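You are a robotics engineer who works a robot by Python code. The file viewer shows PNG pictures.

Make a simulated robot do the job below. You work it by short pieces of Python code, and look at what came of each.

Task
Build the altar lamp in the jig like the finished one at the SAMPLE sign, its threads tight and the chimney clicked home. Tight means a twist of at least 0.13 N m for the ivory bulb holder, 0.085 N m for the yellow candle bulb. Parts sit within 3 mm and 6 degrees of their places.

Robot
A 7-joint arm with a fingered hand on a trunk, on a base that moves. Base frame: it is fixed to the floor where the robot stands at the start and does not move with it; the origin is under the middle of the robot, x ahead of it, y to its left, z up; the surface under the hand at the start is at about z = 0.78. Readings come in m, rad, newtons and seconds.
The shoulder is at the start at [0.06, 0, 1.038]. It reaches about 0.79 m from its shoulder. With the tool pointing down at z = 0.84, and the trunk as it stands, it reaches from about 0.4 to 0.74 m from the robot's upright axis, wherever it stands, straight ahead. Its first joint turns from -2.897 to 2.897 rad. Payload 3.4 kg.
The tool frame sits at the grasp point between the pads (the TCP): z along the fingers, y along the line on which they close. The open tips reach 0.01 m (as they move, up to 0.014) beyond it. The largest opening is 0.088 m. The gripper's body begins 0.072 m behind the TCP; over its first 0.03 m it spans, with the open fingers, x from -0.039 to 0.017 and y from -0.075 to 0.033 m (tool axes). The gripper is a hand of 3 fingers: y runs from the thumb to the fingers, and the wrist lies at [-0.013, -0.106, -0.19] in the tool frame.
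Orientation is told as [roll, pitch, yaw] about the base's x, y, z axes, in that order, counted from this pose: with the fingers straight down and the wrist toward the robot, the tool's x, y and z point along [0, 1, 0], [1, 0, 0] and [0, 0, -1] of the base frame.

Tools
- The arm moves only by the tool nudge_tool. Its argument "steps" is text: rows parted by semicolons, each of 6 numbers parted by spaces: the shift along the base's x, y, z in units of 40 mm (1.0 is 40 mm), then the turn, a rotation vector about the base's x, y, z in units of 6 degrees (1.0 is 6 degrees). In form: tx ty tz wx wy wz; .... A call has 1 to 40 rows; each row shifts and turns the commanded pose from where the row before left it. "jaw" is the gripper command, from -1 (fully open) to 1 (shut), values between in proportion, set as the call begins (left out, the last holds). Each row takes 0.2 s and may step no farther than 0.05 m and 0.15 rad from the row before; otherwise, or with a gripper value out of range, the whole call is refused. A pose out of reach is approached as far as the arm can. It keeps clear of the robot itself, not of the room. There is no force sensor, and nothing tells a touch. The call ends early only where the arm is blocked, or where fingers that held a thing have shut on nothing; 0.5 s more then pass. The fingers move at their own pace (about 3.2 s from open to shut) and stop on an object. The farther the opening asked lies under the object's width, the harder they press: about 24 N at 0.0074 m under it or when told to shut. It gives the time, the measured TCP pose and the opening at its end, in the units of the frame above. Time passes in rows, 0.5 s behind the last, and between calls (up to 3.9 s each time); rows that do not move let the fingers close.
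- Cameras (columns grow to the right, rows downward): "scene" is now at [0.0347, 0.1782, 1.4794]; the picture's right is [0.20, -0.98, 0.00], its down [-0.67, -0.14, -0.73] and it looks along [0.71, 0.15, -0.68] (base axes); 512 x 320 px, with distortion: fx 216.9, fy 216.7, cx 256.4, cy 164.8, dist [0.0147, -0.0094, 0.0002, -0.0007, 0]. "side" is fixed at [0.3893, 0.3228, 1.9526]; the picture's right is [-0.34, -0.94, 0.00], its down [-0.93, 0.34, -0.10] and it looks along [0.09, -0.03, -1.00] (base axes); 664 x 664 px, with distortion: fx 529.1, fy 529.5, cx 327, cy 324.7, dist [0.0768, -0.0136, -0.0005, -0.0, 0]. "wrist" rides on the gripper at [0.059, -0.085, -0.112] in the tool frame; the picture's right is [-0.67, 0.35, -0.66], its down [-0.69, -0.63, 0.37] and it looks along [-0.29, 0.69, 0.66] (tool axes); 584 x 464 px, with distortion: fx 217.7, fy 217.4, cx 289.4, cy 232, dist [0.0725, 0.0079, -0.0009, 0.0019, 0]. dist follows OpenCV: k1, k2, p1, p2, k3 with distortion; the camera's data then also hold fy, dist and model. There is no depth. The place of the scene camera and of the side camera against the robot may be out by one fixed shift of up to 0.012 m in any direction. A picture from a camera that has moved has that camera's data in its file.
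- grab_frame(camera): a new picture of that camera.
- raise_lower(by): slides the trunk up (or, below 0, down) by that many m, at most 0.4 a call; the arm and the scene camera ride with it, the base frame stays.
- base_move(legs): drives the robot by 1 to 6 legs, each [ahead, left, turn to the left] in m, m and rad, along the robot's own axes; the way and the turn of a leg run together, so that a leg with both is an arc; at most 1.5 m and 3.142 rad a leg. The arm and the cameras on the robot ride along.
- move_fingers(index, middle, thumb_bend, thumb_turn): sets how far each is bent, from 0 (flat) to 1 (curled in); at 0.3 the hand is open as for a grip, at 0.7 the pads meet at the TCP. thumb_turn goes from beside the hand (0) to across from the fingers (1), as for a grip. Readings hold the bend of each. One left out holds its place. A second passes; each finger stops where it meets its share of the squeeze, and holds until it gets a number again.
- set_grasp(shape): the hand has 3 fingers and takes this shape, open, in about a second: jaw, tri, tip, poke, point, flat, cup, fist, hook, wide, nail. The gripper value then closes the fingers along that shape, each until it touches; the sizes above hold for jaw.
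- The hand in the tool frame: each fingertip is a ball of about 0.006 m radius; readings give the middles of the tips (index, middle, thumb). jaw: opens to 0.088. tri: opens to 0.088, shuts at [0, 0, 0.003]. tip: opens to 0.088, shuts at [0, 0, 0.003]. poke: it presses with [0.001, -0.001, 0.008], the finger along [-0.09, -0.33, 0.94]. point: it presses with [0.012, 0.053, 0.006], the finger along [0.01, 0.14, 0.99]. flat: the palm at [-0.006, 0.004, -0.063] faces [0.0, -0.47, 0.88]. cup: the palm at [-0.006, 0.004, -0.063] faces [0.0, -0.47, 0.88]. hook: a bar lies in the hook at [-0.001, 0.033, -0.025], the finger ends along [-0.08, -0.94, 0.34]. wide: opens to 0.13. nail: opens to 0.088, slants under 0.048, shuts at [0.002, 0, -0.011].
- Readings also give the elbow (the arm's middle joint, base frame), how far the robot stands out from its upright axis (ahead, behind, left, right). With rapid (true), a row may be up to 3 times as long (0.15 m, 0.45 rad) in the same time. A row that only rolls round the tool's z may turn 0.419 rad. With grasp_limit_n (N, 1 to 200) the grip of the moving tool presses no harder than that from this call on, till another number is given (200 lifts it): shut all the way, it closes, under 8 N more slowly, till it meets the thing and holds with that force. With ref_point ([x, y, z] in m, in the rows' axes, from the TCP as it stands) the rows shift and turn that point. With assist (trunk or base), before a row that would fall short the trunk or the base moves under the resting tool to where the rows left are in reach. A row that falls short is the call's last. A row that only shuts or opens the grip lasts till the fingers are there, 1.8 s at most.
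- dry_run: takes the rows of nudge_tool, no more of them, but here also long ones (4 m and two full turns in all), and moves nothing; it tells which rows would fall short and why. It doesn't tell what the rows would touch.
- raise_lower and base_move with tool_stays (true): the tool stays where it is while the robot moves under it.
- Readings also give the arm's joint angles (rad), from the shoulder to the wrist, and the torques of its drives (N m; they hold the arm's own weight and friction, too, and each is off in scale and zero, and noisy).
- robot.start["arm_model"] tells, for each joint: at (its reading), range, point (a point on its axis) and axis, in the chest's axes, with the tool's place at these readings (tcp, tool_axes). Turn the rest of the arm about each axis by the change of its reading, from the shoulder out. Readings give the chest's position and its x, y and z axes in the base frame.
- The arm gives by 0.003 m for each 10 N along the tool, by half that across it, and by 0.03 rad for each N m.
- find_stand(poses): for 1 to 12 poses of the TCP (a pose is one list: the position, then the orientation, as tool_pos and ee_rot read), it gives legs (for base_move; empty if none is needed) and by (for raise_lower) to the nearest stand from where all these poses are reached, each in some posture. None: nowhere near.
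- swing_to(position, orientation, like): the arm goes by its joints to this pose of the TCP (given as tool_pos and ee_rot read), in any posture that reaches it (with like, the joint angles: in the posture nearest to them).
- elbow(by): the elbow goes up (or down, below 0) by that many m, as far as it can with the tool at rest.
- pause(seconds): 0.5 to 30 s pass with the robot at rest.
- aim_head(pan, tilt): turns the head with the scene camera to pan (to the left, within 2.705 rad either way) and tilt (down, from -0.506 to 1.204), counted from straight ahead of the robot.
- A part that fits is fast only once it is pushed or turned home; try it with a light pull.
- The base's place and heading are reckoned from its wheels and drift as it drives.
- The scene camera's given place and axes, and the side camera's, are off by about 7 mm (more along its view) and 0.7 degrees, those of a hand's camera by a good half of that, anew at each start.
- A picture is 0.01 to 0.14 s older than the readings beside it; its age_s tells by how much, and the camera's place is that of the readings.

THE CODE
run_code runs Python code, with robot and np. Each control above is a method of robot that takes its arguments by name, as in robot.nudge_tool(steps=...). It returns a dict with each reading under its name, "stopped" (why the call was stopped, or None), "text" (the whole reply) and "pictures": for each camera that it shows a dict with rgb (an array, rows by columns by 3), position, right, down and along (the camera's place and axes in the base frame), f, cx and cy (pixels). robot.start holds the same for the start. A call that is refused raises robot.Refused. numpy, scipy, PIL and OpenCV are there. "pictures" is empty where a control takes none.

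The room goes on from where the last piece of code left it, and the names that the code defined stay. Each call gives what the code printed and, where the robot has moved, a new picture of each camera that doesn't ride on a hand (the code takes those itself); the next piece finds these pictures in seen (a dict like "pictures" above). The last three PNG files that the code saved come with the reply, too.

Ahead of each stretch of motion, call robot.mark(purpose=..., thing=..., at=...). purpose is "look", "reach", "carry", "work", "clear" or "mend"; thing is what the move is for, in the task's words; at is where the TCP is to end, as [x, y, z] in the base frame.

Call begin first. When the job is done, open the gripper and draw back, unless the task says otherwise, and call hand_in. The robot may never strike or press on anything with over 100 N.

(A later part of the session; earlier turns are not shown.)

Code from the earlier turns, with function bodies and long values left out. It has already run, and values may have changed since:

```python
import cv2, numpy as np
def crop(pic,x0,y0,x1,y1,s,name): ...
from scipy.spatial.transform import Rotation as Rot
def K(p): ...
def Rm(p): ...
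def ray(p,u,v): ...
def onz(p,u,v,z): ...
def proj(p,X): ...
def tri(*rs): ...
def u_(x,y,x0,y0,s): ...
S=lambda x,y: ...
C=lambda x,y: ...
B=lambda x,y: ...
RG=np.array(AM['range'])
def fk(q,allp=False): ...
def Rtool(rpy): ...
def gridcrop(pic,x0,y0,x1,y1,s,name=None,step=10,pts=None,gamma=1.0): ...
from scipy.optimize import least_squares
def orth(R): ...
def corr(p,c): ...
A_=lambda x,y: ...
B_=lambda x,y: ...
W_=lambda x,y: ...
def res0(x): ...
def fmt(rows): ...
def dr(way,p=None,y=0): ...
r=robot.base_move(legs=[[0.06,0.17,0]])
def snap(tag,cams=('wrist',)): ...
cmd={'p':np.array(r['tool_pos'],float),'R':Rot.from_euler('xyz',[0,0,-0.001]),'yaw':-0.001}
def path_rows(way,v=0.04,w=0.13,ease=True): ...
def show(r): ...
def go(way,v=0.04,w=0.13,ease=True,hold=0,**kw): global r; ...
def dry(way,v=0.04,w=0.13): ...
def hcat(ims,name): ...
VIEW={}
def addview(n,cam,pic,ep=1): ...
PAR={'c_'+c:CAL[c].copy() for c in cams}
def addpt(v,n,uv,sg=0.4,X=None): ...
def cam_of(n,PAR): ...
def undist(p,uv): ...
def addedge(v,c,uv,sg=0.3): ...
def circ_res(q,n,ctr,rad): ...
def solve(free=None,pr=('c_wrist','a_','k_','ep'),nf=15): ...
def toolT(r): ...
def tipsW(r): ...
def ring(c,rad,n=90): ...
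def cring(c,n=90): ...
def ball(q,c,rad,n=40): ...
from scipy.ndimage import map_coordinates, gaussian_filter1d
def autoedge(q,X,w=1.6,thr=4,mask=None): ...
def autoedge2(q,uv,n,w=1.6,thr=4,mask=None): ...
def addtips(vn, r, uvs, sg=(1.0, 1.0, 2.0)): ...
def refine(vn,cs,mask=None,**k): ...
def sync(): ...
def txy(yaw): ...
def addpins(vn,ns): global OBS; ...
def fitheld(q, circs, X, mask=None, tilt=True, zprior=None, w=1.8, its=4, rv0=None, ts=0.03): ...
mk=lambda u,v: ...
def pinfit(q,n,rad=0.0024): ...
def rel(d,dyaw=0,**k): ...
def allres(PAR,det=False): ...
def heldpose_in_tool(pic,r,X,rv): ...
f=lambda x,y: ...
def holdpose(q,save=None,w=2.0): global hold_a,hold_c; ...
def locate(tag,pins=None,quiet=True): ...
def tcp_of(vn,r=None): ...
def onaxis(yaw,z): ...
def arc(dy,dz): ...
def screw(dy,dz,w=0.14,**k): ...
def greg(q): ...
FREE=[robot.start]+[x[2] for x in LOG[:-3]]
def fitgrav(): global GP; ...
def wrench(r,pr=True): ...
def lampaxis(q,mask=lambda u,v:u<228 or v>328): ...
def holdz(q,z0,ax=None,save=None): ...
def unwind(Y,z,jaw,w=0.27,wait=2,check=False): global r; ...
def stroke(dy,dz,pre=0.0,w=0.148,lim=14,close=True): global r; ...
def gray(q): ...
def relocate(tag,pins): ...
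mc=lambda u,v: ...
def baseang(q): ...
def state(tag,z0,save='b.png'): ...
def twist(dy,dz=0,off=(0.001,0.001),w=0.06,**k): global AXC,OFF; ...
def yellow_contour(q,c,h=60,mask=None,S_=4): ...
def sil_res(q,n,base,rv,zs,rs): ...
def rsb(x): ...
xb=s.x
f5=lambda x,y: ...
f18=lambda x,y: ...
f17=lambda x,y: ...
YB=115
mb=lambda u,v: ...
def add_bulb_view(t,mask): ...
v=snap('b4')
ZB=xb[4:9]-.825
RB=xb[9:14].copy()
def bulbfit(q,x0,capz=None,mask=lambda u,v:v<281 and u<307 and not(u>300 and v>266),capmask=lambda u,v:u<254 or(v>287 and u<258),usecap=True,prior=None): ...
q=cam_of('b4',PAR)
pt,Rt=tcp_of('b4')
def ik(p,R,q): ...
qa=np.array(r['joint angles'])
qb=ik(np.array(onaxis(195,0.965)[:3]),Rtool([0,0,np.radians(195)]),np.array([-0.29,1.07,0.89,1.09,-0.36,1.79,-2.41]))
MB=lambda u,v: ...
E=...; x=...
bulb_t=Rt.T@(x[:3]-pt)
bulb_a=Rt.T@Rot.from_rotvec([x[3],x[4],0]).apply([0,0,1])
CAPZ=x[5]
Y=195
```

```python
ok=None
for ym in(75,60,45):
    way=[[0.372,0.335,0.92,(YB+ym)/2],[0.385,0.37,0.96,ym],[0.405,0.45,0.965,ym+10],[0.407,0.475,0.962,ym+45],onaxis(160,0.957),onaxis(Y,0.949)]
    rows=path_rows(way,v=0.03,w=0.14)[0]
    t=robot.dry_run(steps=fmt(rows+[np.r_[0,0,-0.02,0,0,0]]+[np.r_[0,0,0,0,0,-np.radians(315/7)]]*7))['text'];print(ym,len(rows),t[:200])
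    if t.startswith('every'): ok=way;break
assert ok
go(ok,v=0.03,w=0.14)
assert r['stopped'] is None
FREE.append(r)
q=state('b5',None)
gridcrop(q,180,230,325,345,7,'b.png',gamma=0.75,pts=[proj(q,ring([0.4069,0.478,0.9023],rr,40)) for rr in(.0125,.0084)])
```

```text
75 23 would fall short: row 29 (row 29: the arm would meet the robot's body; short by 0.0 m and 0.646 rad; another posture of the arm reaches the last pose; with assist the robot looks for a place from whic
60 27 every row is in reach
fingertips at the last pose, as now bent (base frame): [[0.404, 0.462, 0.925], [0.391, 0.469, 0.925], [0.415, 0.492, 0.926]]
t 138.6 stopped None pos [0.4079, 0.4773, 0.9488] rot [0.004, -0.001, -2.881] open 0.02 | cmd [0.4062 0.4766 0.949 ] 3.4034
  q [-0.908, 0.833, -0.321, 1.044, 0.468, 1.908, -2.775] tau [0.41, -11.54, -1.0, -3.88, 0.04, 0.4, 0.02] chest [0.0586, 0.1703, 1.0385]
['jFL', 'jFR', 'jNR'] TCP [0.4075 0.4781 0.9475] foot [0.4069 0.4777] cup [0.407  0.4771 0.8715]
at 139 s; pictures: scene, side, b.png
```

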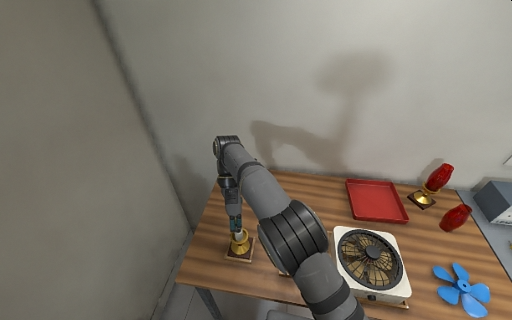

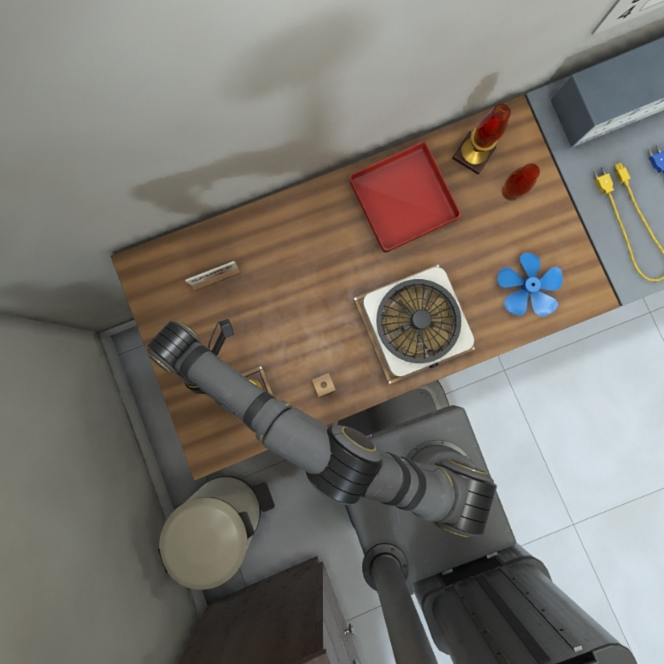

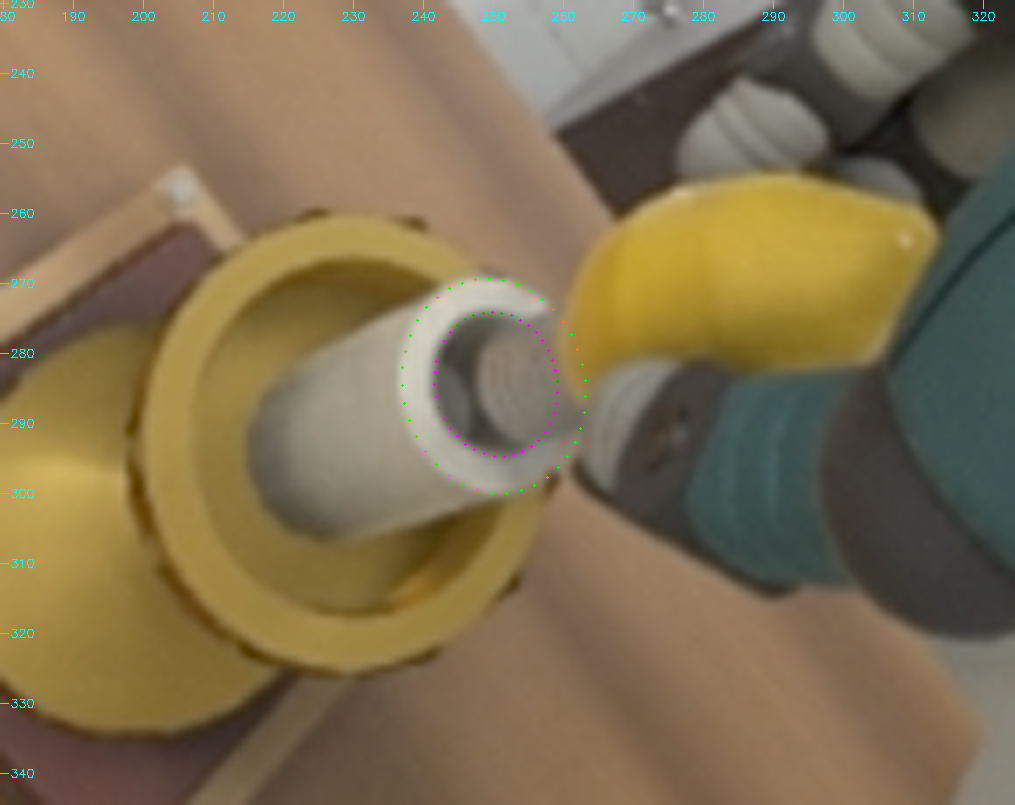

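```python
def bulbpose(tag,usecap=True,save='b.png'):
    global bulb_t,bulb_a
    q=cam_of(tag,PAR);pt,Rt=tcp_of(tag);a=Rt@bulb_a;ft=np.array(r['fingertips']);yc=(ft[0,1]+ft[1,1])/4+ft[2,1]/2+0.0007
    x,sg,E=bulbfit(q,np.r_[pt+Rt@bulb_t,-a[1],a[0]],capz=CAPZ,mask=MB,usecap=usecap,prior=lambda x:[((Rt.T@(x[:3]-pt))[1]-(yc-0.0011)/2)/0.0003])
    a=Rot.from_rotvec([x[3],x[4],0]).apply([0,0,1]);bulb_t=Rt.T@(x[:3]-pt);bulb_a=Rt.T@a
    bot=x[:3]+CAPZ*a;print('bulb',x[:5],'bottom',bot,'in tool',bulb_t)
    gridcrop(q,215,235,325,320,9,save,gamma=0.75,pts=E+[proj(q,ring([0.4069,0.478,0.9023],.0125,40))])
    return x,bot
x,bot=bulbpose('b5')
HA=np.array([0.4069,0.4779])
d=np.r_[HA-bot[:2],0];print(d);assert np.abs(d).max()<0.004
p=cmd['p'].copy()
go([[*(p+d+[0,0,-0.003]),Y],[*(p+d+[0,0,-0.0095]),Y]],v=0.002);wrench(r)
q=state('b6',None);x,bot=bulbpose('b6')
```

```text
bulb [ 0.4081  0.4793  0.9471 -0.0149 -0.0104] bottom [0.4084 0.4787 0.9104] in tool [-0.001  -0.0008  0.0004]
[-0.0015 -0.0008  0.    ]
t 140.0 stopped None pos [0.4042, 0.4774, 0.9379] rot [0.006, -0.003, -2.882] open 0.02 | cmd [0.4047 0.4757 0.9395] 3.4034
  q [-0.867, 0.82, -0.237, 1.077, 0.419, 1.866, -2.752] tau [0.22, -11.27, -0.92, -3.54, 0.07, 0.33, -0.05] chest [0.0602, 0.1714, 1.0368]
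hand exerts F [ 0.4  0.1 -0.1] M [0.042 0.002 0.038] sd Mz 0.069 e7 -0.063
['jFL', 'jFR', 'jNR'] TCP [0.4048 0.4775 0.9384] foot [0.407  0.4779] cup [0.4068 0.477  0.8712]
bulb [ 0.4053  0.479   0.9388 -0.0848 -0.0642] bottom [0.4076 0.4759 0.9024] in tool [-0.0012 -0.0009 -0.0005]
at 140 s; pictures: scene, side, b.png
```

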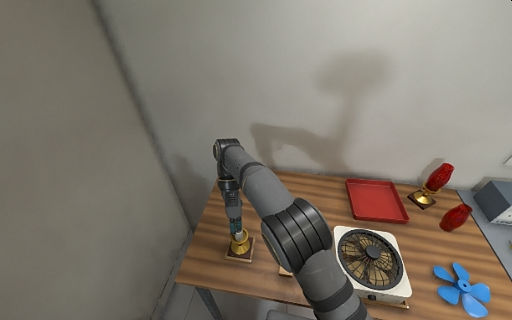

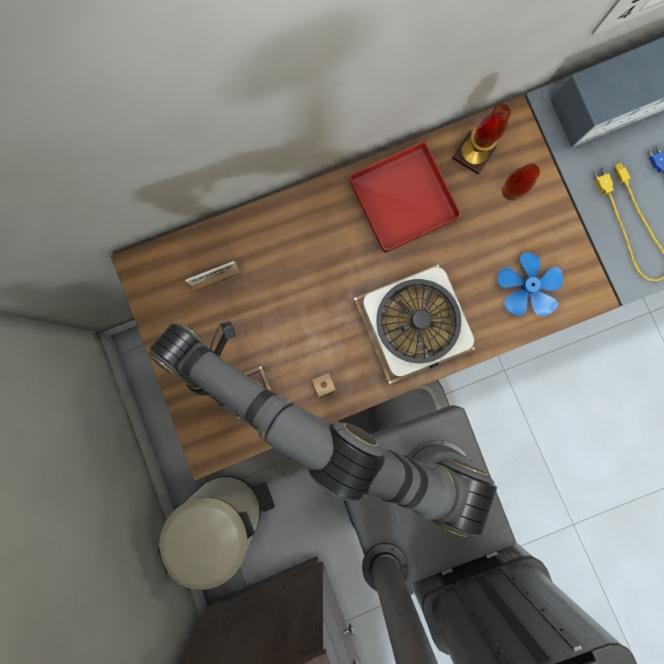

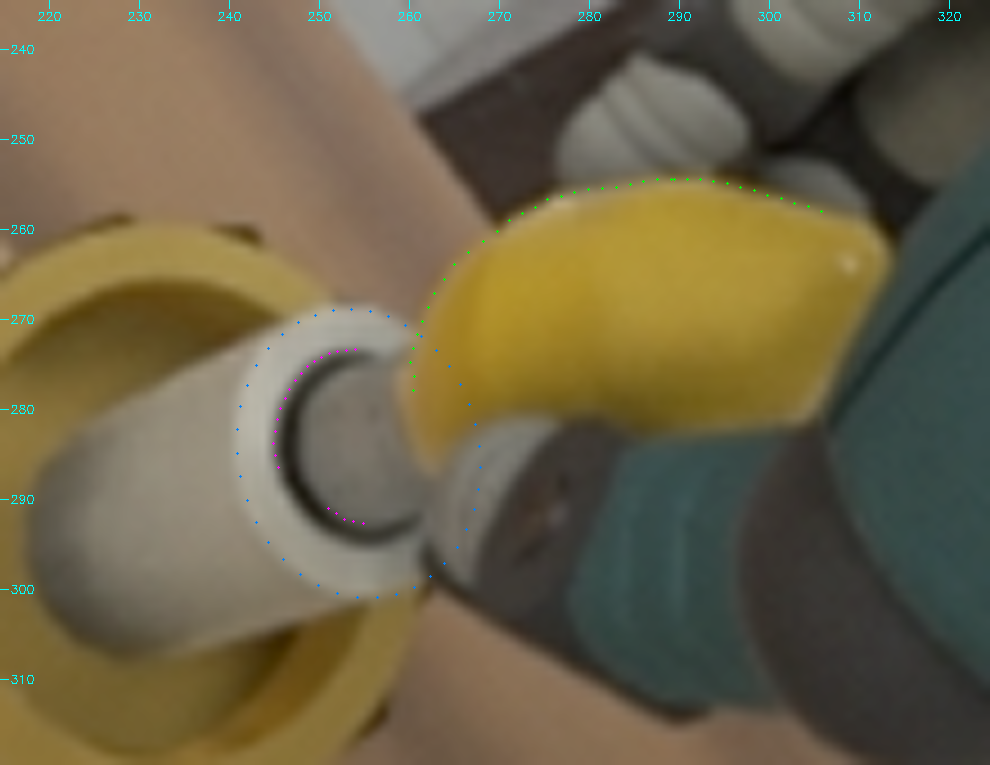

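```python
bulb_a=np.array([0,0,-1.])
p=cmd['p'].copy()
go([[*(p+[0.001,-0.0003,-0.0015]),Y],[*(p+[0.0012,-0.0003,-0.0065]),Y]],v=0.002);wrench(r)
q=state('b7',None);x,bot=bulbpose('b7',False)
```

```text
t 141.5 stopped None pos [0.4064, 0.475, 0.9329] rot [0.006, -0.003, -2.882] open 0.02 | cmd [0.4059 0.4754 0.933 ] 3.4034
  q [-0.862, 0.833, -0.236, 1.077, 0.417, 1.855, -2.759] tau [0.08, -12.42, -0.77, -3.94, 0.18, 0.13, -0.08] chest [0.0602, 0.1713, 1.0367]
hand exerts F [1.1 1.1 1. ] M [ 0.059 -0.044  0.037] sd Mz 0.069 e7 -0.092
['jFL', 'jFR', 'jNR'] TCP [0.4067 0.4768 0.9319] foot [0.4071 0.4779] cup [0.407  0.4773 0.8712]
bulb [ 0.4076  0.478   0.9317 -0.0116  0.0195] bottom [0.4069 0.4775 0.8951] in tool [-0.0009 -0.0011  0.0002]
at 141 s; pictures: scene, side, b.png
```

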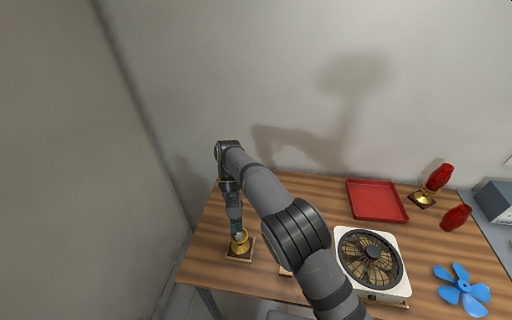

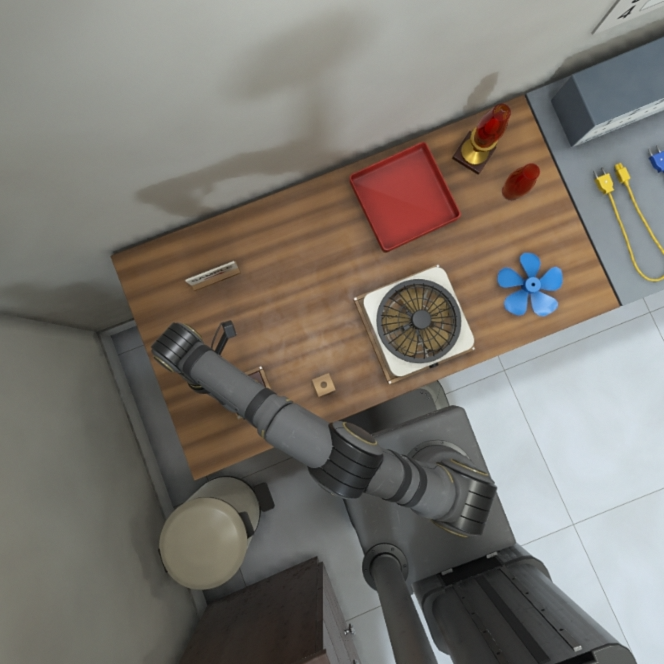

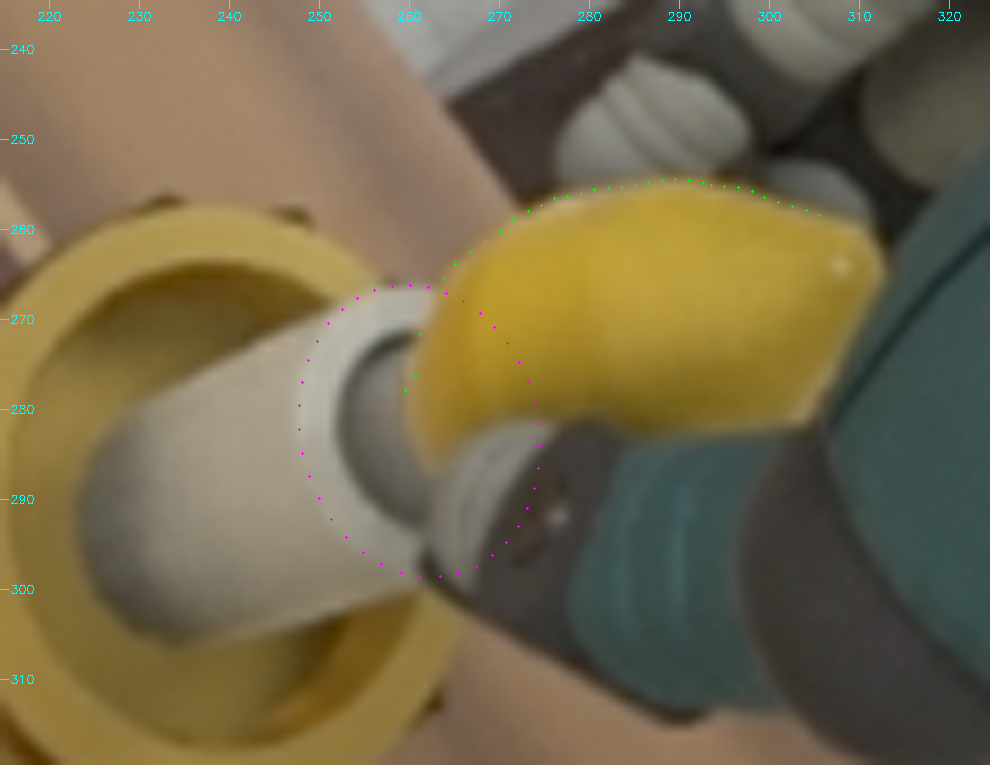

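```python
rel([-0.0003,0,-0.0038],v=0.0015);wrench(r)
q=state('b8',None);x,bot=bulbpose('b8',False);print(r['fingertips'])
```

```text
t 142.5 stopped None pos [0.4059, 0.4749, 0.9306] rot [0.005, 0.001, -2.882] open 0.0204 | cmd [0.4056 0.4754 0.9292] 3.4034
  q [-0.862, 0.833, -0.234, 1.08, 0.417, 1.848, -2.761] tau [0.0, -8.75, -0.64, -2.05, -0.13, -0.31, -0.05] chest [0.0599, 0.1712, 1.0369]
hand exerts F [-0.  -0.  -6.7] M [ 0.012 -0.05   0.022] sd Mz 0.069 e7 -0.067
['jFL', 'jFR', 'jNR'] TCP [0.4069 0.4764 0.9306] foot [0.4074 0.478 ] cup [0.4073 0.4774 0.8713]
bulb [ 0.4073  0.4781  0.9317 -0.0303  0.0167] bottom [0.4067 0.477  0.8951] in tool [-0.0015 -0.0008 -0.0011]
[[0.0054, 0.0139, 0.0028], [-0.0091, 0.0143, 0.0031], [-0.0007, -0.0167, 0.0022]]
at 143 s; pictures: scene, side, b.png
```

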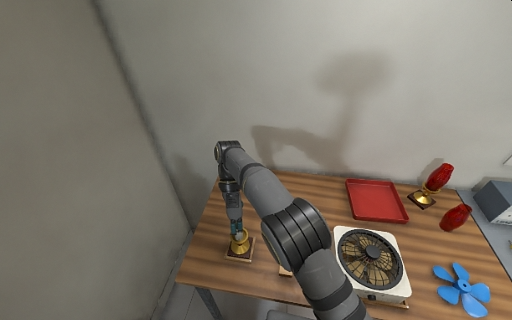

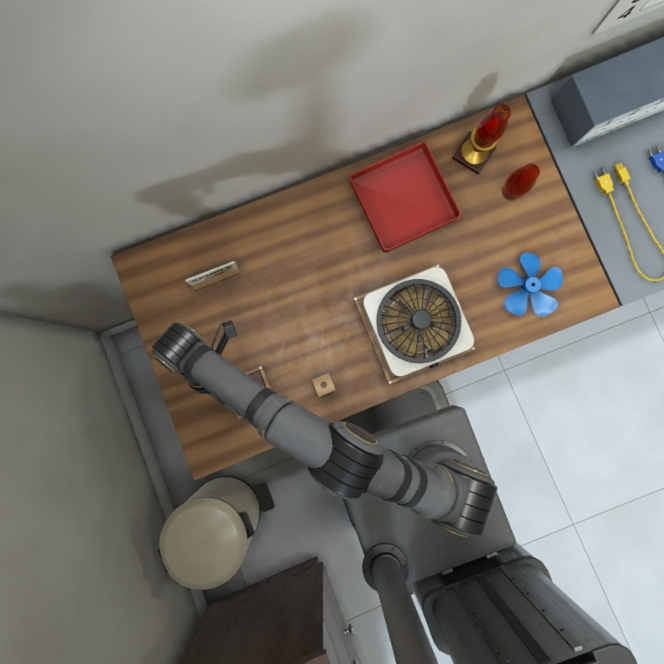

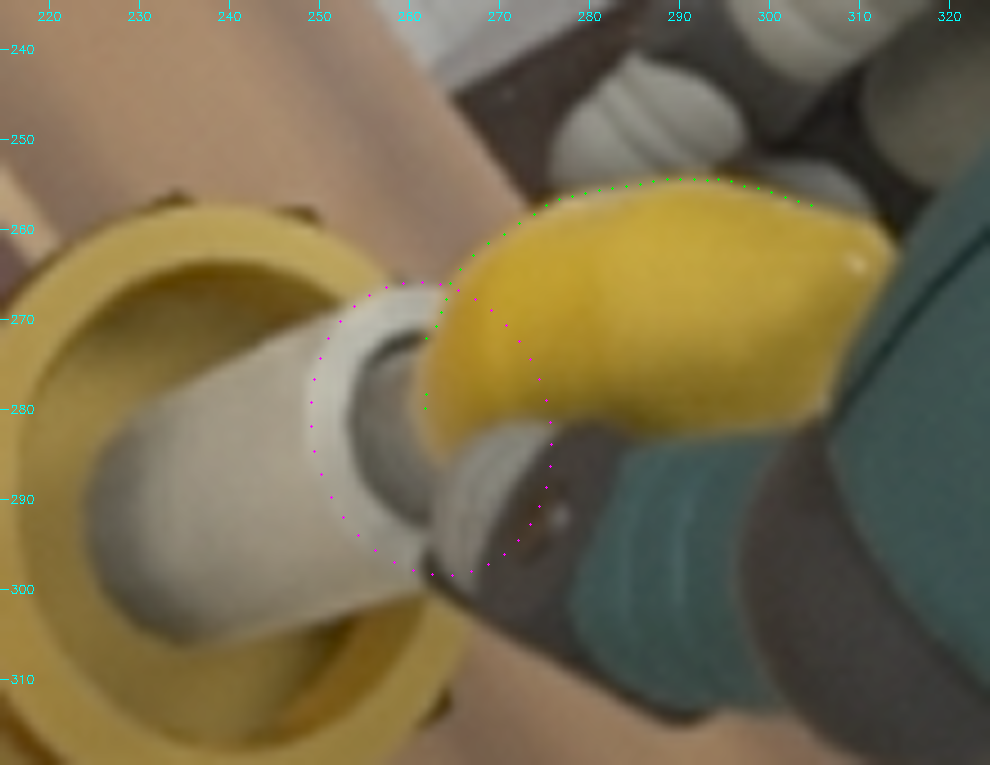

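```python
AXC=np.array([0.4066,0.4770]);OFF=np.array([0.0013,0.001])
def bulbz(tag,z0,save='b.png',mask=MB):
    # height of the bulb, taken on the axis through the holder's top rim
    q=cam_of(tag,PAR);ax=lampaxis(q);x=ax.copy()
    for it in range(3):
        e=autoedge(q,ring(np.r_[x,0.8622],0.0122,72),w=2,mask=lambda u,v:u<proj(q,np.r_[x,0.8622])[0][0]-4);n=undist(q,e)
        x=least_squares(lambda x:circ_res(q,n,np.r_[x,0.8622],0.0122),x,x_scale=.001,loss='soft_l1',f_scale=.3).x
    dv=x-q['position'][:2];dv/=np.linalg.norm(dv);sv=np.array([-dv[1],dv[0]])
    eb=yellow_contour(q,np.r_[x,z0+0.006],mask=lambda u,v:mask(u,v) and u>proj(q,np.r_[x,z0])[0][0]-20);nb=undist(q,eb)
    s=least_squares(lambda y:sil_res(q,nb,np.r_[x+y[1]*sv,y[0]],(0,0),ZB,RB),[z0,0],x_scale=.001,loss='soft_l1',f_scale=.3)
    print('bulb z,side',s.x,'rms %.2f'%np.std(s.fun),'holder foot',x,'foot',ax,r['fingertips'])
    if save:gridcrop(q,205,235,325,325,9,save,gamma=0.75,pts=[eb,e,proj(q,ring(np.r_[x,0.9023],.0125,40))])
    return s.x[0]
for t in('b7','b8'):bulbz(t,0.9317,None)
def okay(way,w=0.148):
    t=robot.dry_run(steps=fmt(path_rows(way,w=w)[0]))['text'];print(t[:160]);return t.startswith('every')
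robot.mark(purpose='work',thing='screw the yellow candle bulb into the holder',at=[0.407,0.478,0.922])
assert okay(arc(-310,-0.0022))
stroke(-310,-0.0022,lim=12,close=False)
q=state('b9',None);zb=bulbz('b9',0.9295)
```

```text
bulb z,side [ 0.931  -0.0002] rms 0.26 holder foot [0.4072 0.4779] foot [0.4071 0.4779] [[0.0054, 0.0139, 0.0028], [-0.0091, 0.0143, 0.0031], [-0.0007, -0.0167, 0.0022]]
bulb z,side [ 0.9312 -0.    ] rms 0.35 holder foot [0.4075 0.4779] foot [0.4074 0.478 ] [[0.0054, 0.0139, 0.0028], [-0.0091, 0.0143, 0.0031], [-0.0007, -0.0167, 0.0022]]
every row is in reach
fingertips at the last pose, as now bent (base frame): [[0.406, 0.461, 0.922], [0.392, 0.467, 0.922], [0.413, 0.491, 0.923]]
t 151.2 stopped None pos [0.4076, 0.4778, 0.9274] rot [0.001, -0.001, -2.002] open 0.021 | cmd [0.4074 0.4755 0.927 ] -2.0071
  q [-1.255, 0.918, -0.656, 1.082, 0.232, 1.871, 2.658] tau [0.1, -8.08, -1.18, -1.67, 0.33, 0.53, -0.1] chest [0.0601, 0.1714, 1.0364]
hand exerts F [-2.7 -0.9 -5.8] M [ 0.024  0.085 -0.034] sd Mz 0.072 e7 -0.118
['jFL', 'jFR', 'jNL'] TCP [0.4076 0.4765 0.9271] foot [0.4072 0.4781] cup [0.4074 0.4771 0.872 ]
bulb z,side [0.9292 0.    ] rms 0.14 holder foot [0.4073 0.478 ] foot [0.4072 0.4781] [[0.0057, 0.0136, 0.0036], [-0.009, 0.0146, 0.0016], [0.0003, -0.0178, 0.0023]]
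at 151 s; pictures: scene, side, b.png
```

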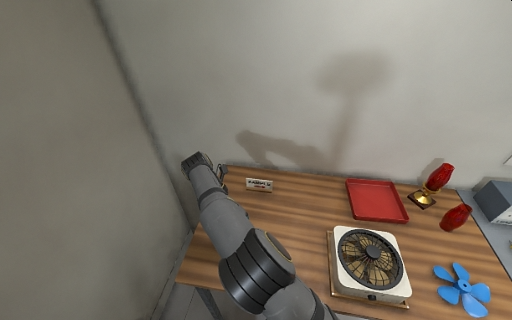

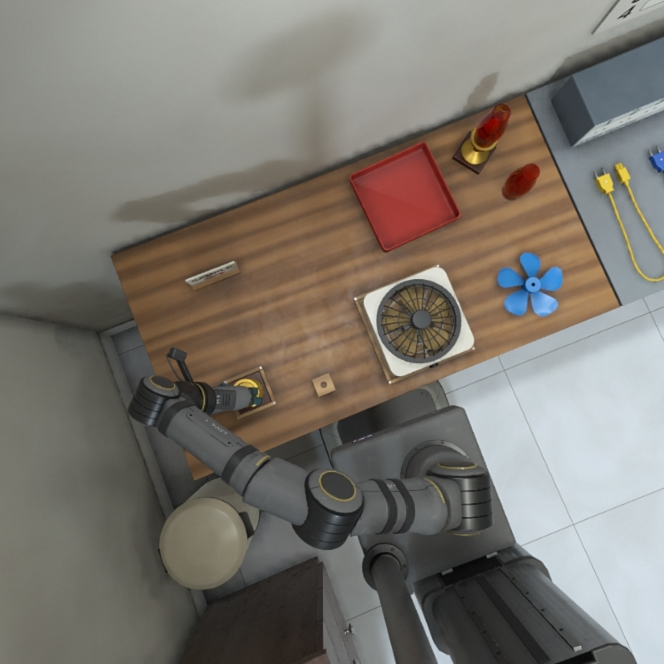

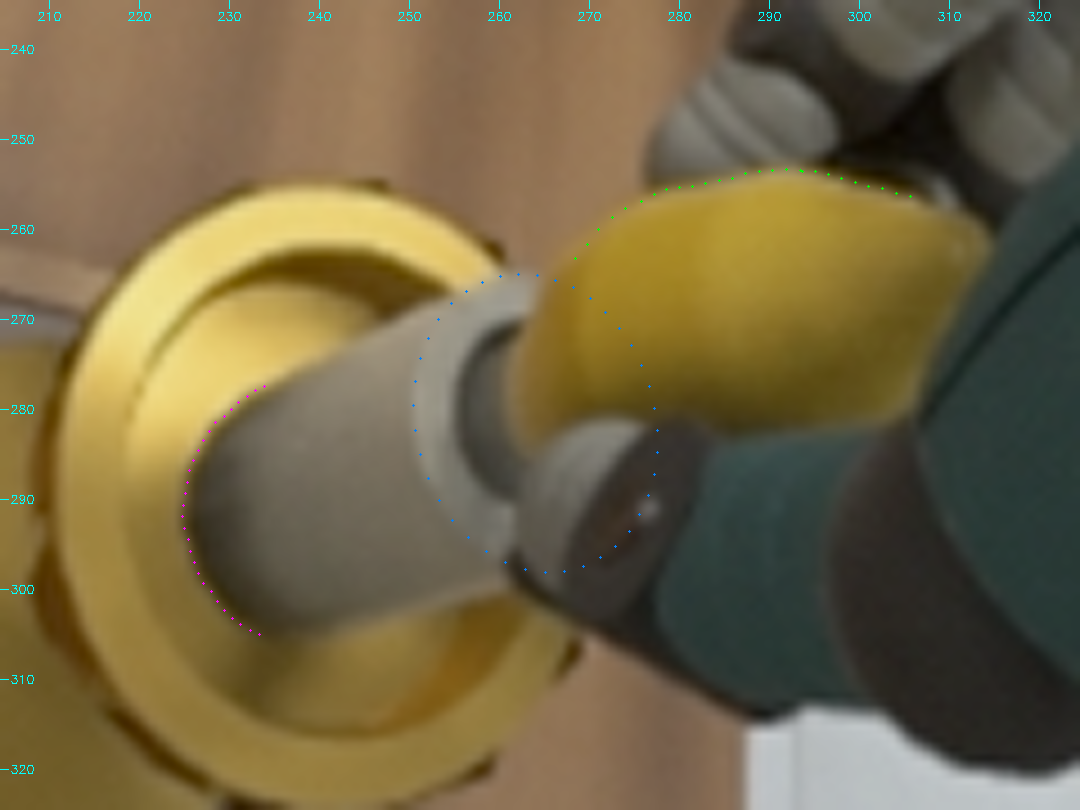

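```python
unwind(195,0.9308,0.05,wait=1,check=True)
q=state('b10',None);zb=bulbz('b10',0.929,'a.png')
pt,Rt=tcp_of('b10');print('in tool',Rt.T@(np.r_[lampaxis(q),zb]-pt))
assert okay(arc(-310,-0.0023))
stroke(-170,-0.0013,pre=0.002,lim=12)
q=state('b11',None);zb=bulbz('b11',0.928)
```

```text
every row is in reach
fingertips at the last pose, as now bent (base frame): [[0.394, 0.467, 0.926], [0.39, 0.481, 0.927], [0.423, 0.48, 0.927]]
t 156.8 stopped None pos [0.4063, 0.4762, 0.9275] rot [-0.005, -0.003, -2.877] open 0.0411 | cmd [0.406  0.4755 0.9308] 3.4034
  q [-0.525, 0.853, 0.368, 1.086, 0.072, 1.791, -2.56] tau [-0.25, -11.22, 1.58, -3.8, 0.08, 0.52, 0.01] chest [0.0591, 0.1702, 1.0376]
['jFL', 'jFR', 'jNR'] TCP [0.407  0.4769 0.9275] foot [0.4074 0.4777] cup [0.4073 0.477  0.8714]
bulb z,side [0.9284 0.0001] rms 0.26 holder foot [0.4075 0.4775] foot [0.4074 0.4777] [[0.0056, 0.0269, 0.0028], [-0.0108, 0.0263, 0.0027], [0.0006, -0.0277, 0.0029]]
in tool [-0.0007 -0.0006 -0.0009]
every row is in reach
fingertips at the last pose, as now bent (base frame): [[0.4, 0.449, 0.922], [0.387, 0.456, 0.922], [0.418, 0.5, 0.923]]
t 163.3 stopped None pos [0.4059, 0.4792, 0.927] rot [-0.004, -0.002, 0.438] open 0.0192 | cmd [0.407  0.4786 0.9275] 0.4363
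  q [-1.241, 0.119, -0.344, 2.171, -0.744, 0.36, 1.11] tau [1.01, -5.74, -0.98, -3.78, -0.33, 0.18, -0.06] chest [0.0588, 0.1704, 1.0375]
hand exerts F [ 0.6 -2.2  1. ] M [-0.03  -0.007  0.001] sd Mz 0.081 e7 -0.084
['jFL', 'jNR', 'jNL'] TCP [0.4073 0.4779 0.926 ] foot [0.4069 0.478 ] cup [0.4074 0.477  0.8725]
bulb z,side [ 0.9284 -0.0003] rms 0.27 holder foot [0.4073 0.4778] foot [0.4069 0.478 ] [[0.0059, 0.0156, 0.0031], [-0.0086, 0.0152, 0.0026], [0.0003, -0.0165, 0.0028]]
at 163 s; pictures: scene, side, a.png, b.png
```

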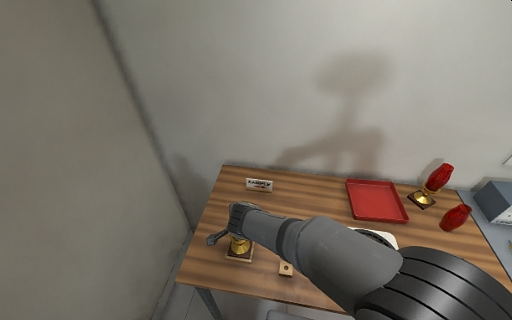

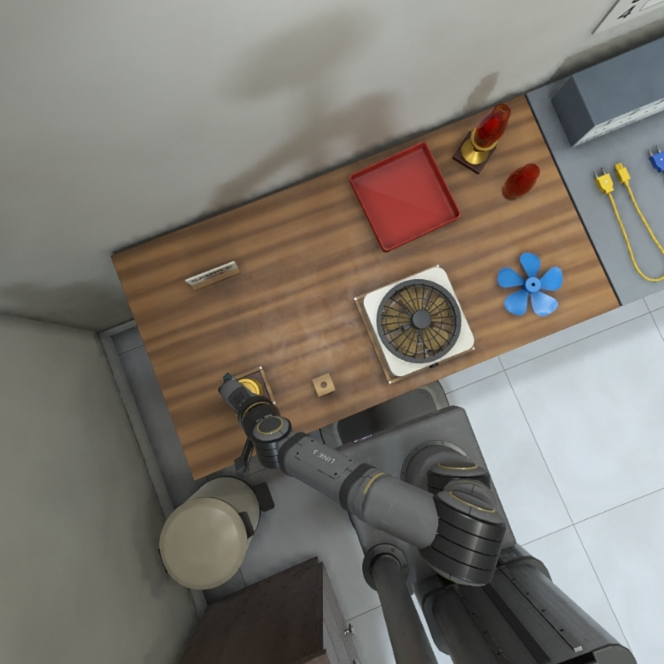

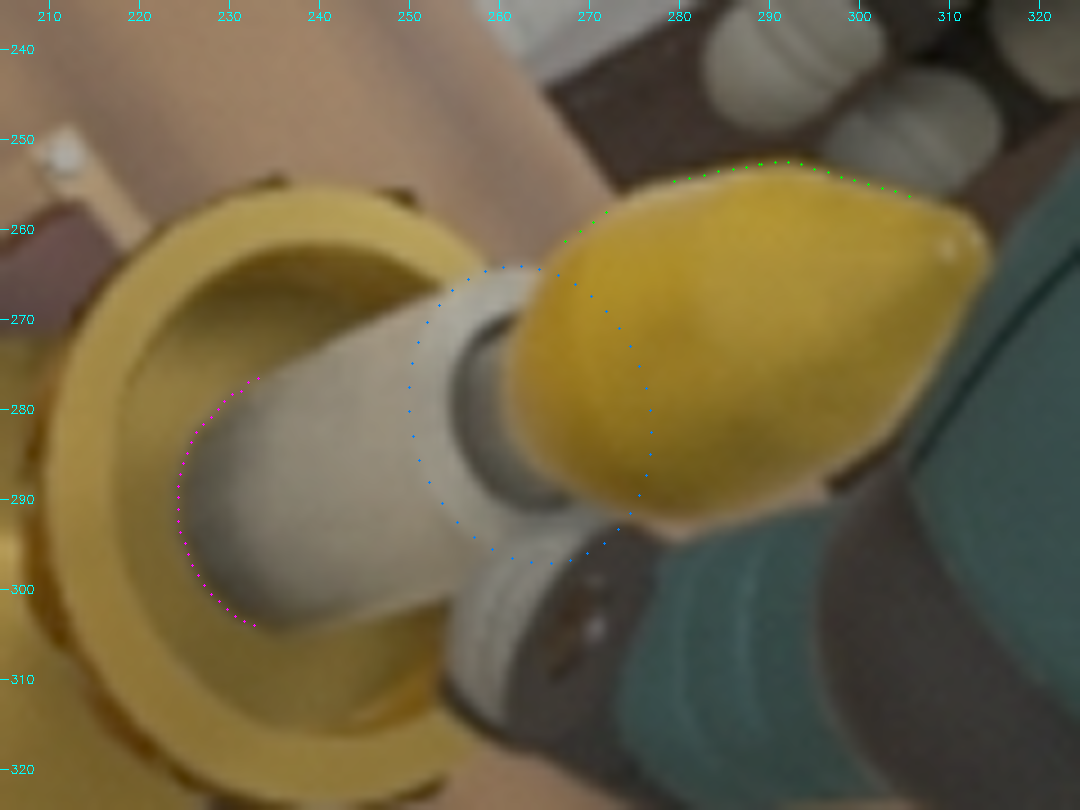

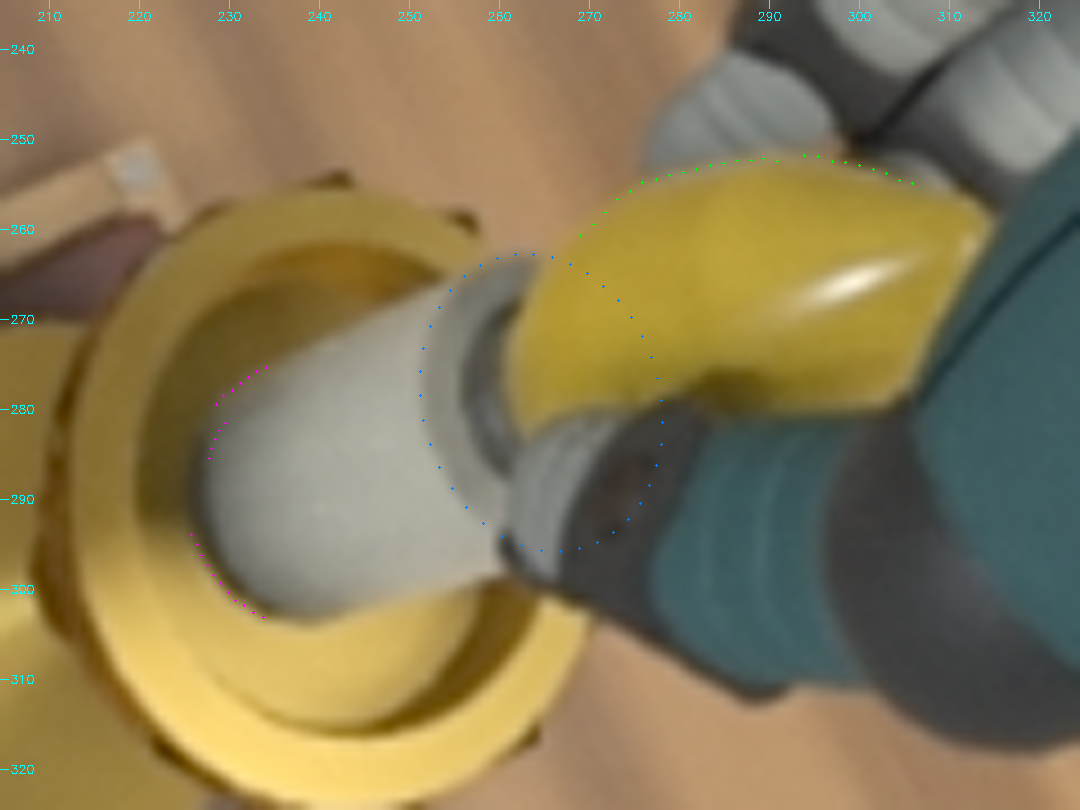

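```python
def gap(tag):
    q=cam_of(tag,PAR);ax=lampaxis(q);dv=ax-q['position'][:2];dv/=np.linalg.norm(dv);sv=np.array([-dv[1],dv[0]]);zz=np.arange(0.897,0.918,0.0001);pr=0;im=q['rgb'].astype(float)
    for a in np.linspace(-.35,.35,7):
        xy=ax-0.0084*(np.cos(a)*dv+np.sin(a)*sv);uv=proj(q,np.c_[np.tile(xy,(len(zz),1)),zz])
        pr=pr+np.array([map_coordinates(im[...,c],[uv[:,1],uv[:,0]],order=3) for c in range(3)])/7
    g=gaussian_filter1d(pr[0],4,order=1);i=np.argmin(g[:90]);y=gaussian_filter1d(pr[0]-pr[2]*0.8,5,order=1);j=i+np.argmax(y[i:])
    return round(zz[i],4),round((zz[j]-zz[i])*1000,1)
assert okay(arc(-140,-0.0011))
stroke(-140,-0.0011,pre=0.0015,lim=12,close=False)
q=state('b12',None);zb=bulbz('b12',0.927)
print([(t,gap(t)) for t in('b7','b8','b9','b10','b11','b12')])
```

```text
every row is in reach
fingertips at the last pose, as now bent (base frame): [[0.406, 0.459, 0.92], [0.392, 0.466, 0.92], [0.415, 0.491, 0.92]]
t 167.5 stopped None pos [0.4077, 0.4768, 0.9235] rot [0.006, -0.001, -2.01] open 0.0192 | cmd [0.4074 0.4755 0.9249] -2.0071
  q [-1.169, 0.881, -0.483, 1.086, 0.131, 1.85, 2.738] tau [-0.45, -8.84, -1.23, -1.29, 0.16, 0.6, -0.03] chest [0.0592, 0.1706, 1.037]
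hand exerts F [-3.  -2.1 -5.3] M [ 0.042 -0.015 -0.029] sd Mz 0.071 e7 -0.043
['jFL', 'jFR', 'jNL'] TCP [0.4075 0.4769 0.9236] foot [0.4071 0.4782] cup [0.4072 0.4771 0.8721]
bulb z,side [0.927  0.0001] rms 0.19 holder foot [0.407 0.478] foot [0.4071 0.4782] [[0.0057, 0.0138, 0.0029], [-0.0099, 0.0137, 0.0031], [0.0003, -0.0163, 0.0021]]
[('b7', (np.float64(0.9016), np.float64(10.0))), ('b8', (np.float64(0.9018), np.float64(9.6))), ('b9', (np.float64(0.9018), np.float64(7.3))), ('b10', (np.float64(0.9015), np.float64(7.6))), ('b11', (np.float64(0.9026), np.float64(6.2))), ('b12', (np.float64(0.9021), np.float64(4.9)))]
at 167 s; pictures: scene, side, b.png
```

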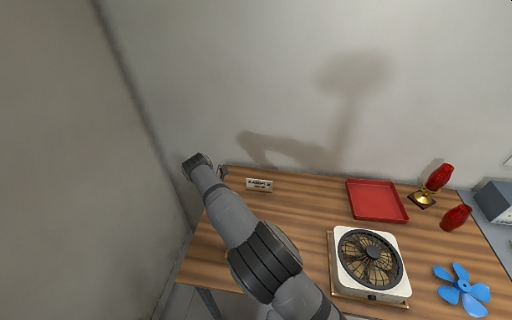

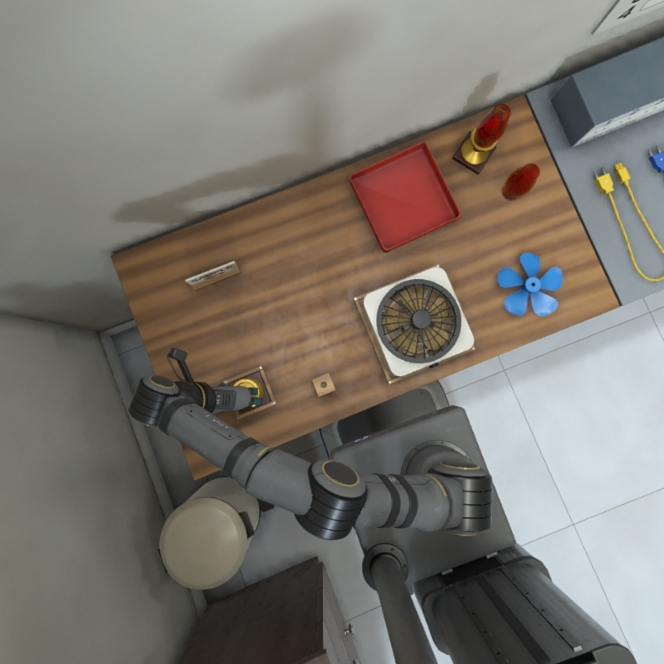

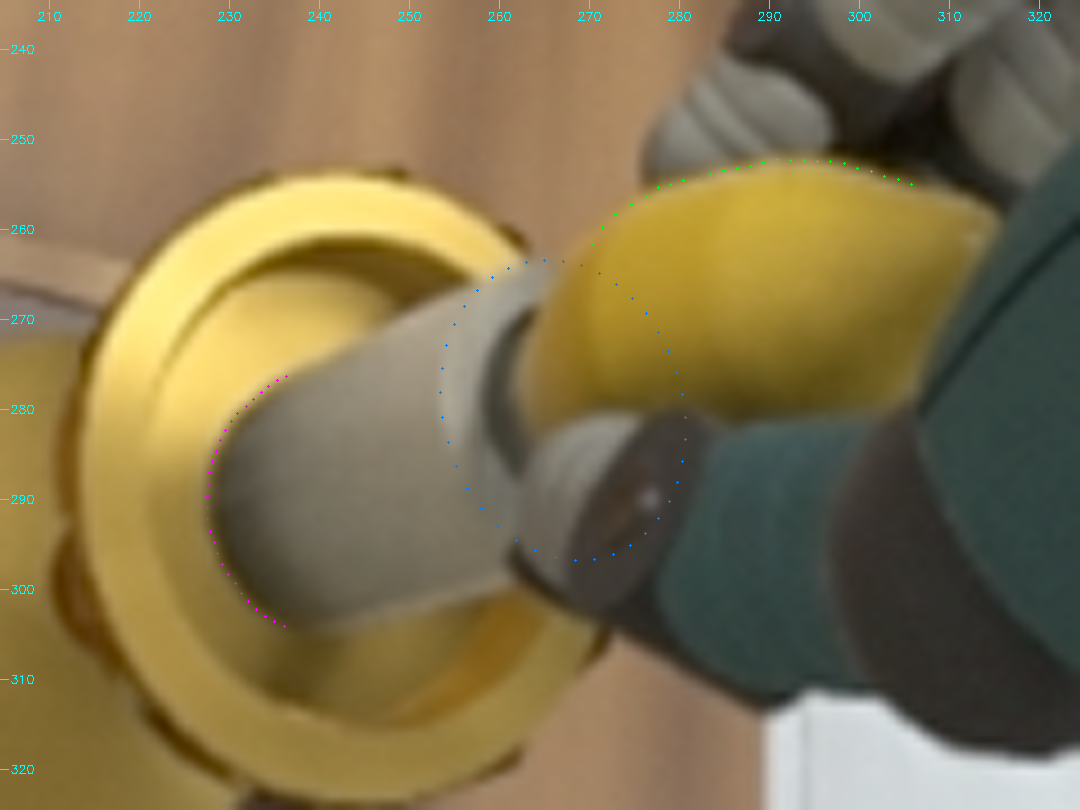

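```python
def thumbu(pic):
    im=pic['rgb'].astype(float);s=(im[291:300,268:292,1]-im[291:300,268:292,0]).mean(0);th=0.5*s[-6:].mean()
    i=len(s)-4
    while i>0 and s[i]>th:i-=1
    return 268+i+(th-s[i])/(s[i+1]-s[i])
print([(t,round(thumbu(VIEW[t][1]),1)) for t in('h9','h11','h13','h17','h19','h20','h23','h24','h25','h26','b7','b8','b9','b11','b12')])
unwind(195,0.9302,0.05,wait=1,check=True)
q=state('b13',None);pt,Rt=tcp_of('b13');print('in tool',Rt.T@(np.r_[lampaxis(q),0.9263]-pt),gap('b13'))
assert okay(arc(-310,-0.0024))
def pieces(name,steps,pre,lim):
    for i,dy in enumerate(steps):
        stroke(-dy,-0.00282*dy/360,pre=pre if i==0 else 0,lim=lim,close=i==0 and pre>0.0019)
        tag='%s_%d'%(name,i);q=state(tag,None);tu=thumbu(q);w=wrench(r,False)
        print('>>',tag,'gap',gap(tag),'thumb u %.1f'%tu,r['fingertips'])
        if tu>279.2 or r['opening']<0.013 or r['fingertips'][2][0]>0.003: break
    gridcrop(q,205,235,325,325,9,'b.png',gamma=0.75);return tag
tag=pieces('b14',[70,60,60,60,60],0.0025,16)
```

```text
[('h9', np.float64(280.0)), ('h11', np.float64(279.5)), ('h13', np.float64(280.5)), ('h17', np.float64(279.4)), ('h19', np.float64(279.8)), ('h20', np.float64(282.1)), ('h23', np.float64(278.6)), ('h24', np.float64(280.7)), ('h25', np.float64(284.1)), ('h26', np.float64(283.6)), ('b7', np.float64(280.5)), ('b8', np.float64(280.8)), ('b9', np.float64(280.2)), ('b11', np.float64(278.0)), ('b12', np.float64(279.9))]
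every row is in reach
fingertips at the last pose, as now bent (base frame): [[0.394, 0.466, 0.924], [0.389, 0.482, 0.924], [0.422, 0.48, 0.925]]
t 173.3 stopped None pos [0.4069, 0.4762, 0.9258] rot [0.0, -0.005, -2.883] open 0.0418 | cmd [0.406  0.4755 0.9302] 3.4034
  q [-0.428, 0.895, 0.559, 1.084, -0.045, 1.789, -2.478] tau [-0.22, -10.93, 2.4, -3.66, 0.1, 0.44, -0.07] chest [0.059, 0.1699, 1.0369]
['jFL', 'jFR', 'jNR'] TCP [0.4064 0.4772 0.9254] foot [0.4073 0.4779] cup [0.4071 0.4772 0.8713]
in tool [-0.0004 -0.001  -0.0009] (np.float64(0.9016), np.float64(5.4))
every row is in reach
fingertips at the last pose, as now bent (base frame): [[0.4, 0.449, 0.92], [0.387, 0.455, 0.92], [0.419, 0.501, 0.92]]
t 177.3 stopped None pos [0.4049, 0.478, 0.9243] rot [0.004, 0.002, 2.174] open 0.0201 | cmd [0.405  0.4771 0.9272] 2.1817
  q [-0.155, 0.508, 0.515, 1.695, 0.471, 1.044, -1.81] tau [-0.07, -7.45, 1.6, -2.47, 0.21, -0.1, 0.04] chest [0.0587, 0.1694, 1.0369]
hand exerts F [-0.7  0.8 -3.7] M [ 0.    -0.06  -0.091] sd Mz 0.079 e7 0.027
['jFR', 'jNR'] TCP [0.4065 0.4771 0.924 ] foot [0.407  0.4776] cup [0.4071 0.4765 0.8727]
>> b14_0 gap (np.float64(0.9016), np.float64(4.8)) thumb u 278.8 [[0.0053, 0.016, 0.0023], [-0.009, 0.0151, 0.0033], [0.0009, -0.0161, 0.0018]]
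t 179.7 stopped None pos [0.4062, 0.4781, 0.9249] rot [-0.005, -0.004, 1.13] open 0.0195 | cmd [0.4058 0.4785 0.9267] 1.1345
  q [-0.272, 0.152, 0.438, 2.147, 0.658, 0.325, -1.019] tau [-0.42, -5.19, 0.24, -3.54, 0.0, -0.5, 0.01] chest [0.0576, 0.1696, 1.0372]
hand exerts F [ 1.3  1.4 -2.8] M [-0.037 -0.047 -0.027] sd Mz 0.086 e7 -0.015
['jFR', 'jNR', 'jNL'] TCP [0.4065 0.4778 0.9231] foot [0.4065 0.4777] cup [0.4069 0.4769 0.8721]
>> b14_1 gap (np.float64(0.9014), np.float64(4.6)) thumb u 278.1 [[0.0053, 0.016, 0.0023], [-0.0086, 0.0136, 0.0023], [0.0009, -0.0161, 0.0018]]
t 182.0 stopped None pos [0.4065, 0.4784, 0.9239] rot [0.007, -0.001, 0.087] open 0.0195 | cmd [0.4075 0.4784 0.9262] 0.0873
  q [-1.222, 0.185, -0.234, 2.091, -0.848, 0.618, 1.562] tau [0.19, -4.83, -0.74, -2.73, -0.05, 0.33, -0.05] chest [0.0586, 0.1702, 1.0359]
hand exerts F [-0.2 -1.  -2.5] M [-0.065  0.062 -0.075] sd Mz 0.078 e7 -0.056
['jFL', 'jNR', 'jNL'] TCP [0.407 0.478 0.923] foot [0.4065 0.478 ] cup [0.4072 0.4771 0.8721]
>> b14_2 gap (np.float64(0.8977), np.float64(8.6)) thumb u 278.4 [[0.0062, 0.0132, 0.0028], [-0.0084, 0.0143, 0.002], [0.0009, -0.0161, 0.0018]]
t 184.2 stopped None pos [0.4076, 0.4781, 0.9227] rot [0.002, -0.002, -0.959] open 0.0195 | cmd [0.4082 0.4769 0.9257] -0.9599
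  q [-1.293, 0.55, -0.302, 1.585, -0.447, 1.326, 2.15] tau [1.42, -7.65, -1.85, -3.13, -0.34, 0.17, 0.06] chest [0.0586, 0.1705, 1.0363]
hand exerts F [ 1.7 -0.5 -2.7] M [ 0.006  0.146 -0.14 ] sd Mz 0.077 e7 0.045
['jFL', 'jNL'] TCP [0.4074 0.4782 0.9221] foot [0.4074 0.4787] cup [0.4074 0.4771 0.8713]
>> b14_3 gap (np.float64(0.902), np.float64(2.9)) thumb u 278.6 [[0.0062, 0.0132, 0.0028], [-0.0084, 0.0143, 0.002], [0.0009, -0.0161, 0.0018]]
t 186.5 stopped None pos [0.4082, 0.4772, 0.9208] rot [0.003, 0.002, -2.002] open 0.0185 | cmd [0.4074 0.4755 0.9253] -2.0071
  q [-1.108, 0.864, -0.368, 1.086, 0.063, 1.841, 2.775] tau [0.86, -9.58, -1.59, -2.39, -0.05, 0.74, 0.18] chest [0.057, 0.1706, 1.0379]
hand exerts F [-1.3 -1.8 -2.4] M [ 0.025  0.07  -0.275] sd Mz 0.071 e7 0.161
['jFL', 'jFR', 'jNL'] TCP [0.4079 0.4774 0.9214] foot [0.407  0.4783] cup [0.4074 0.4772 0.8721]
>> b14_4 gap (np.float64(0.9014), np.float64(3.4)) thumb u 283.6 [[0.0055, 0.0132, 0.0027], [-0.0094, 0.0151, 0.0026], [-0.0026, -0.0157, 0.002]]
at 187 s; pictures: scene, side, b.png
```

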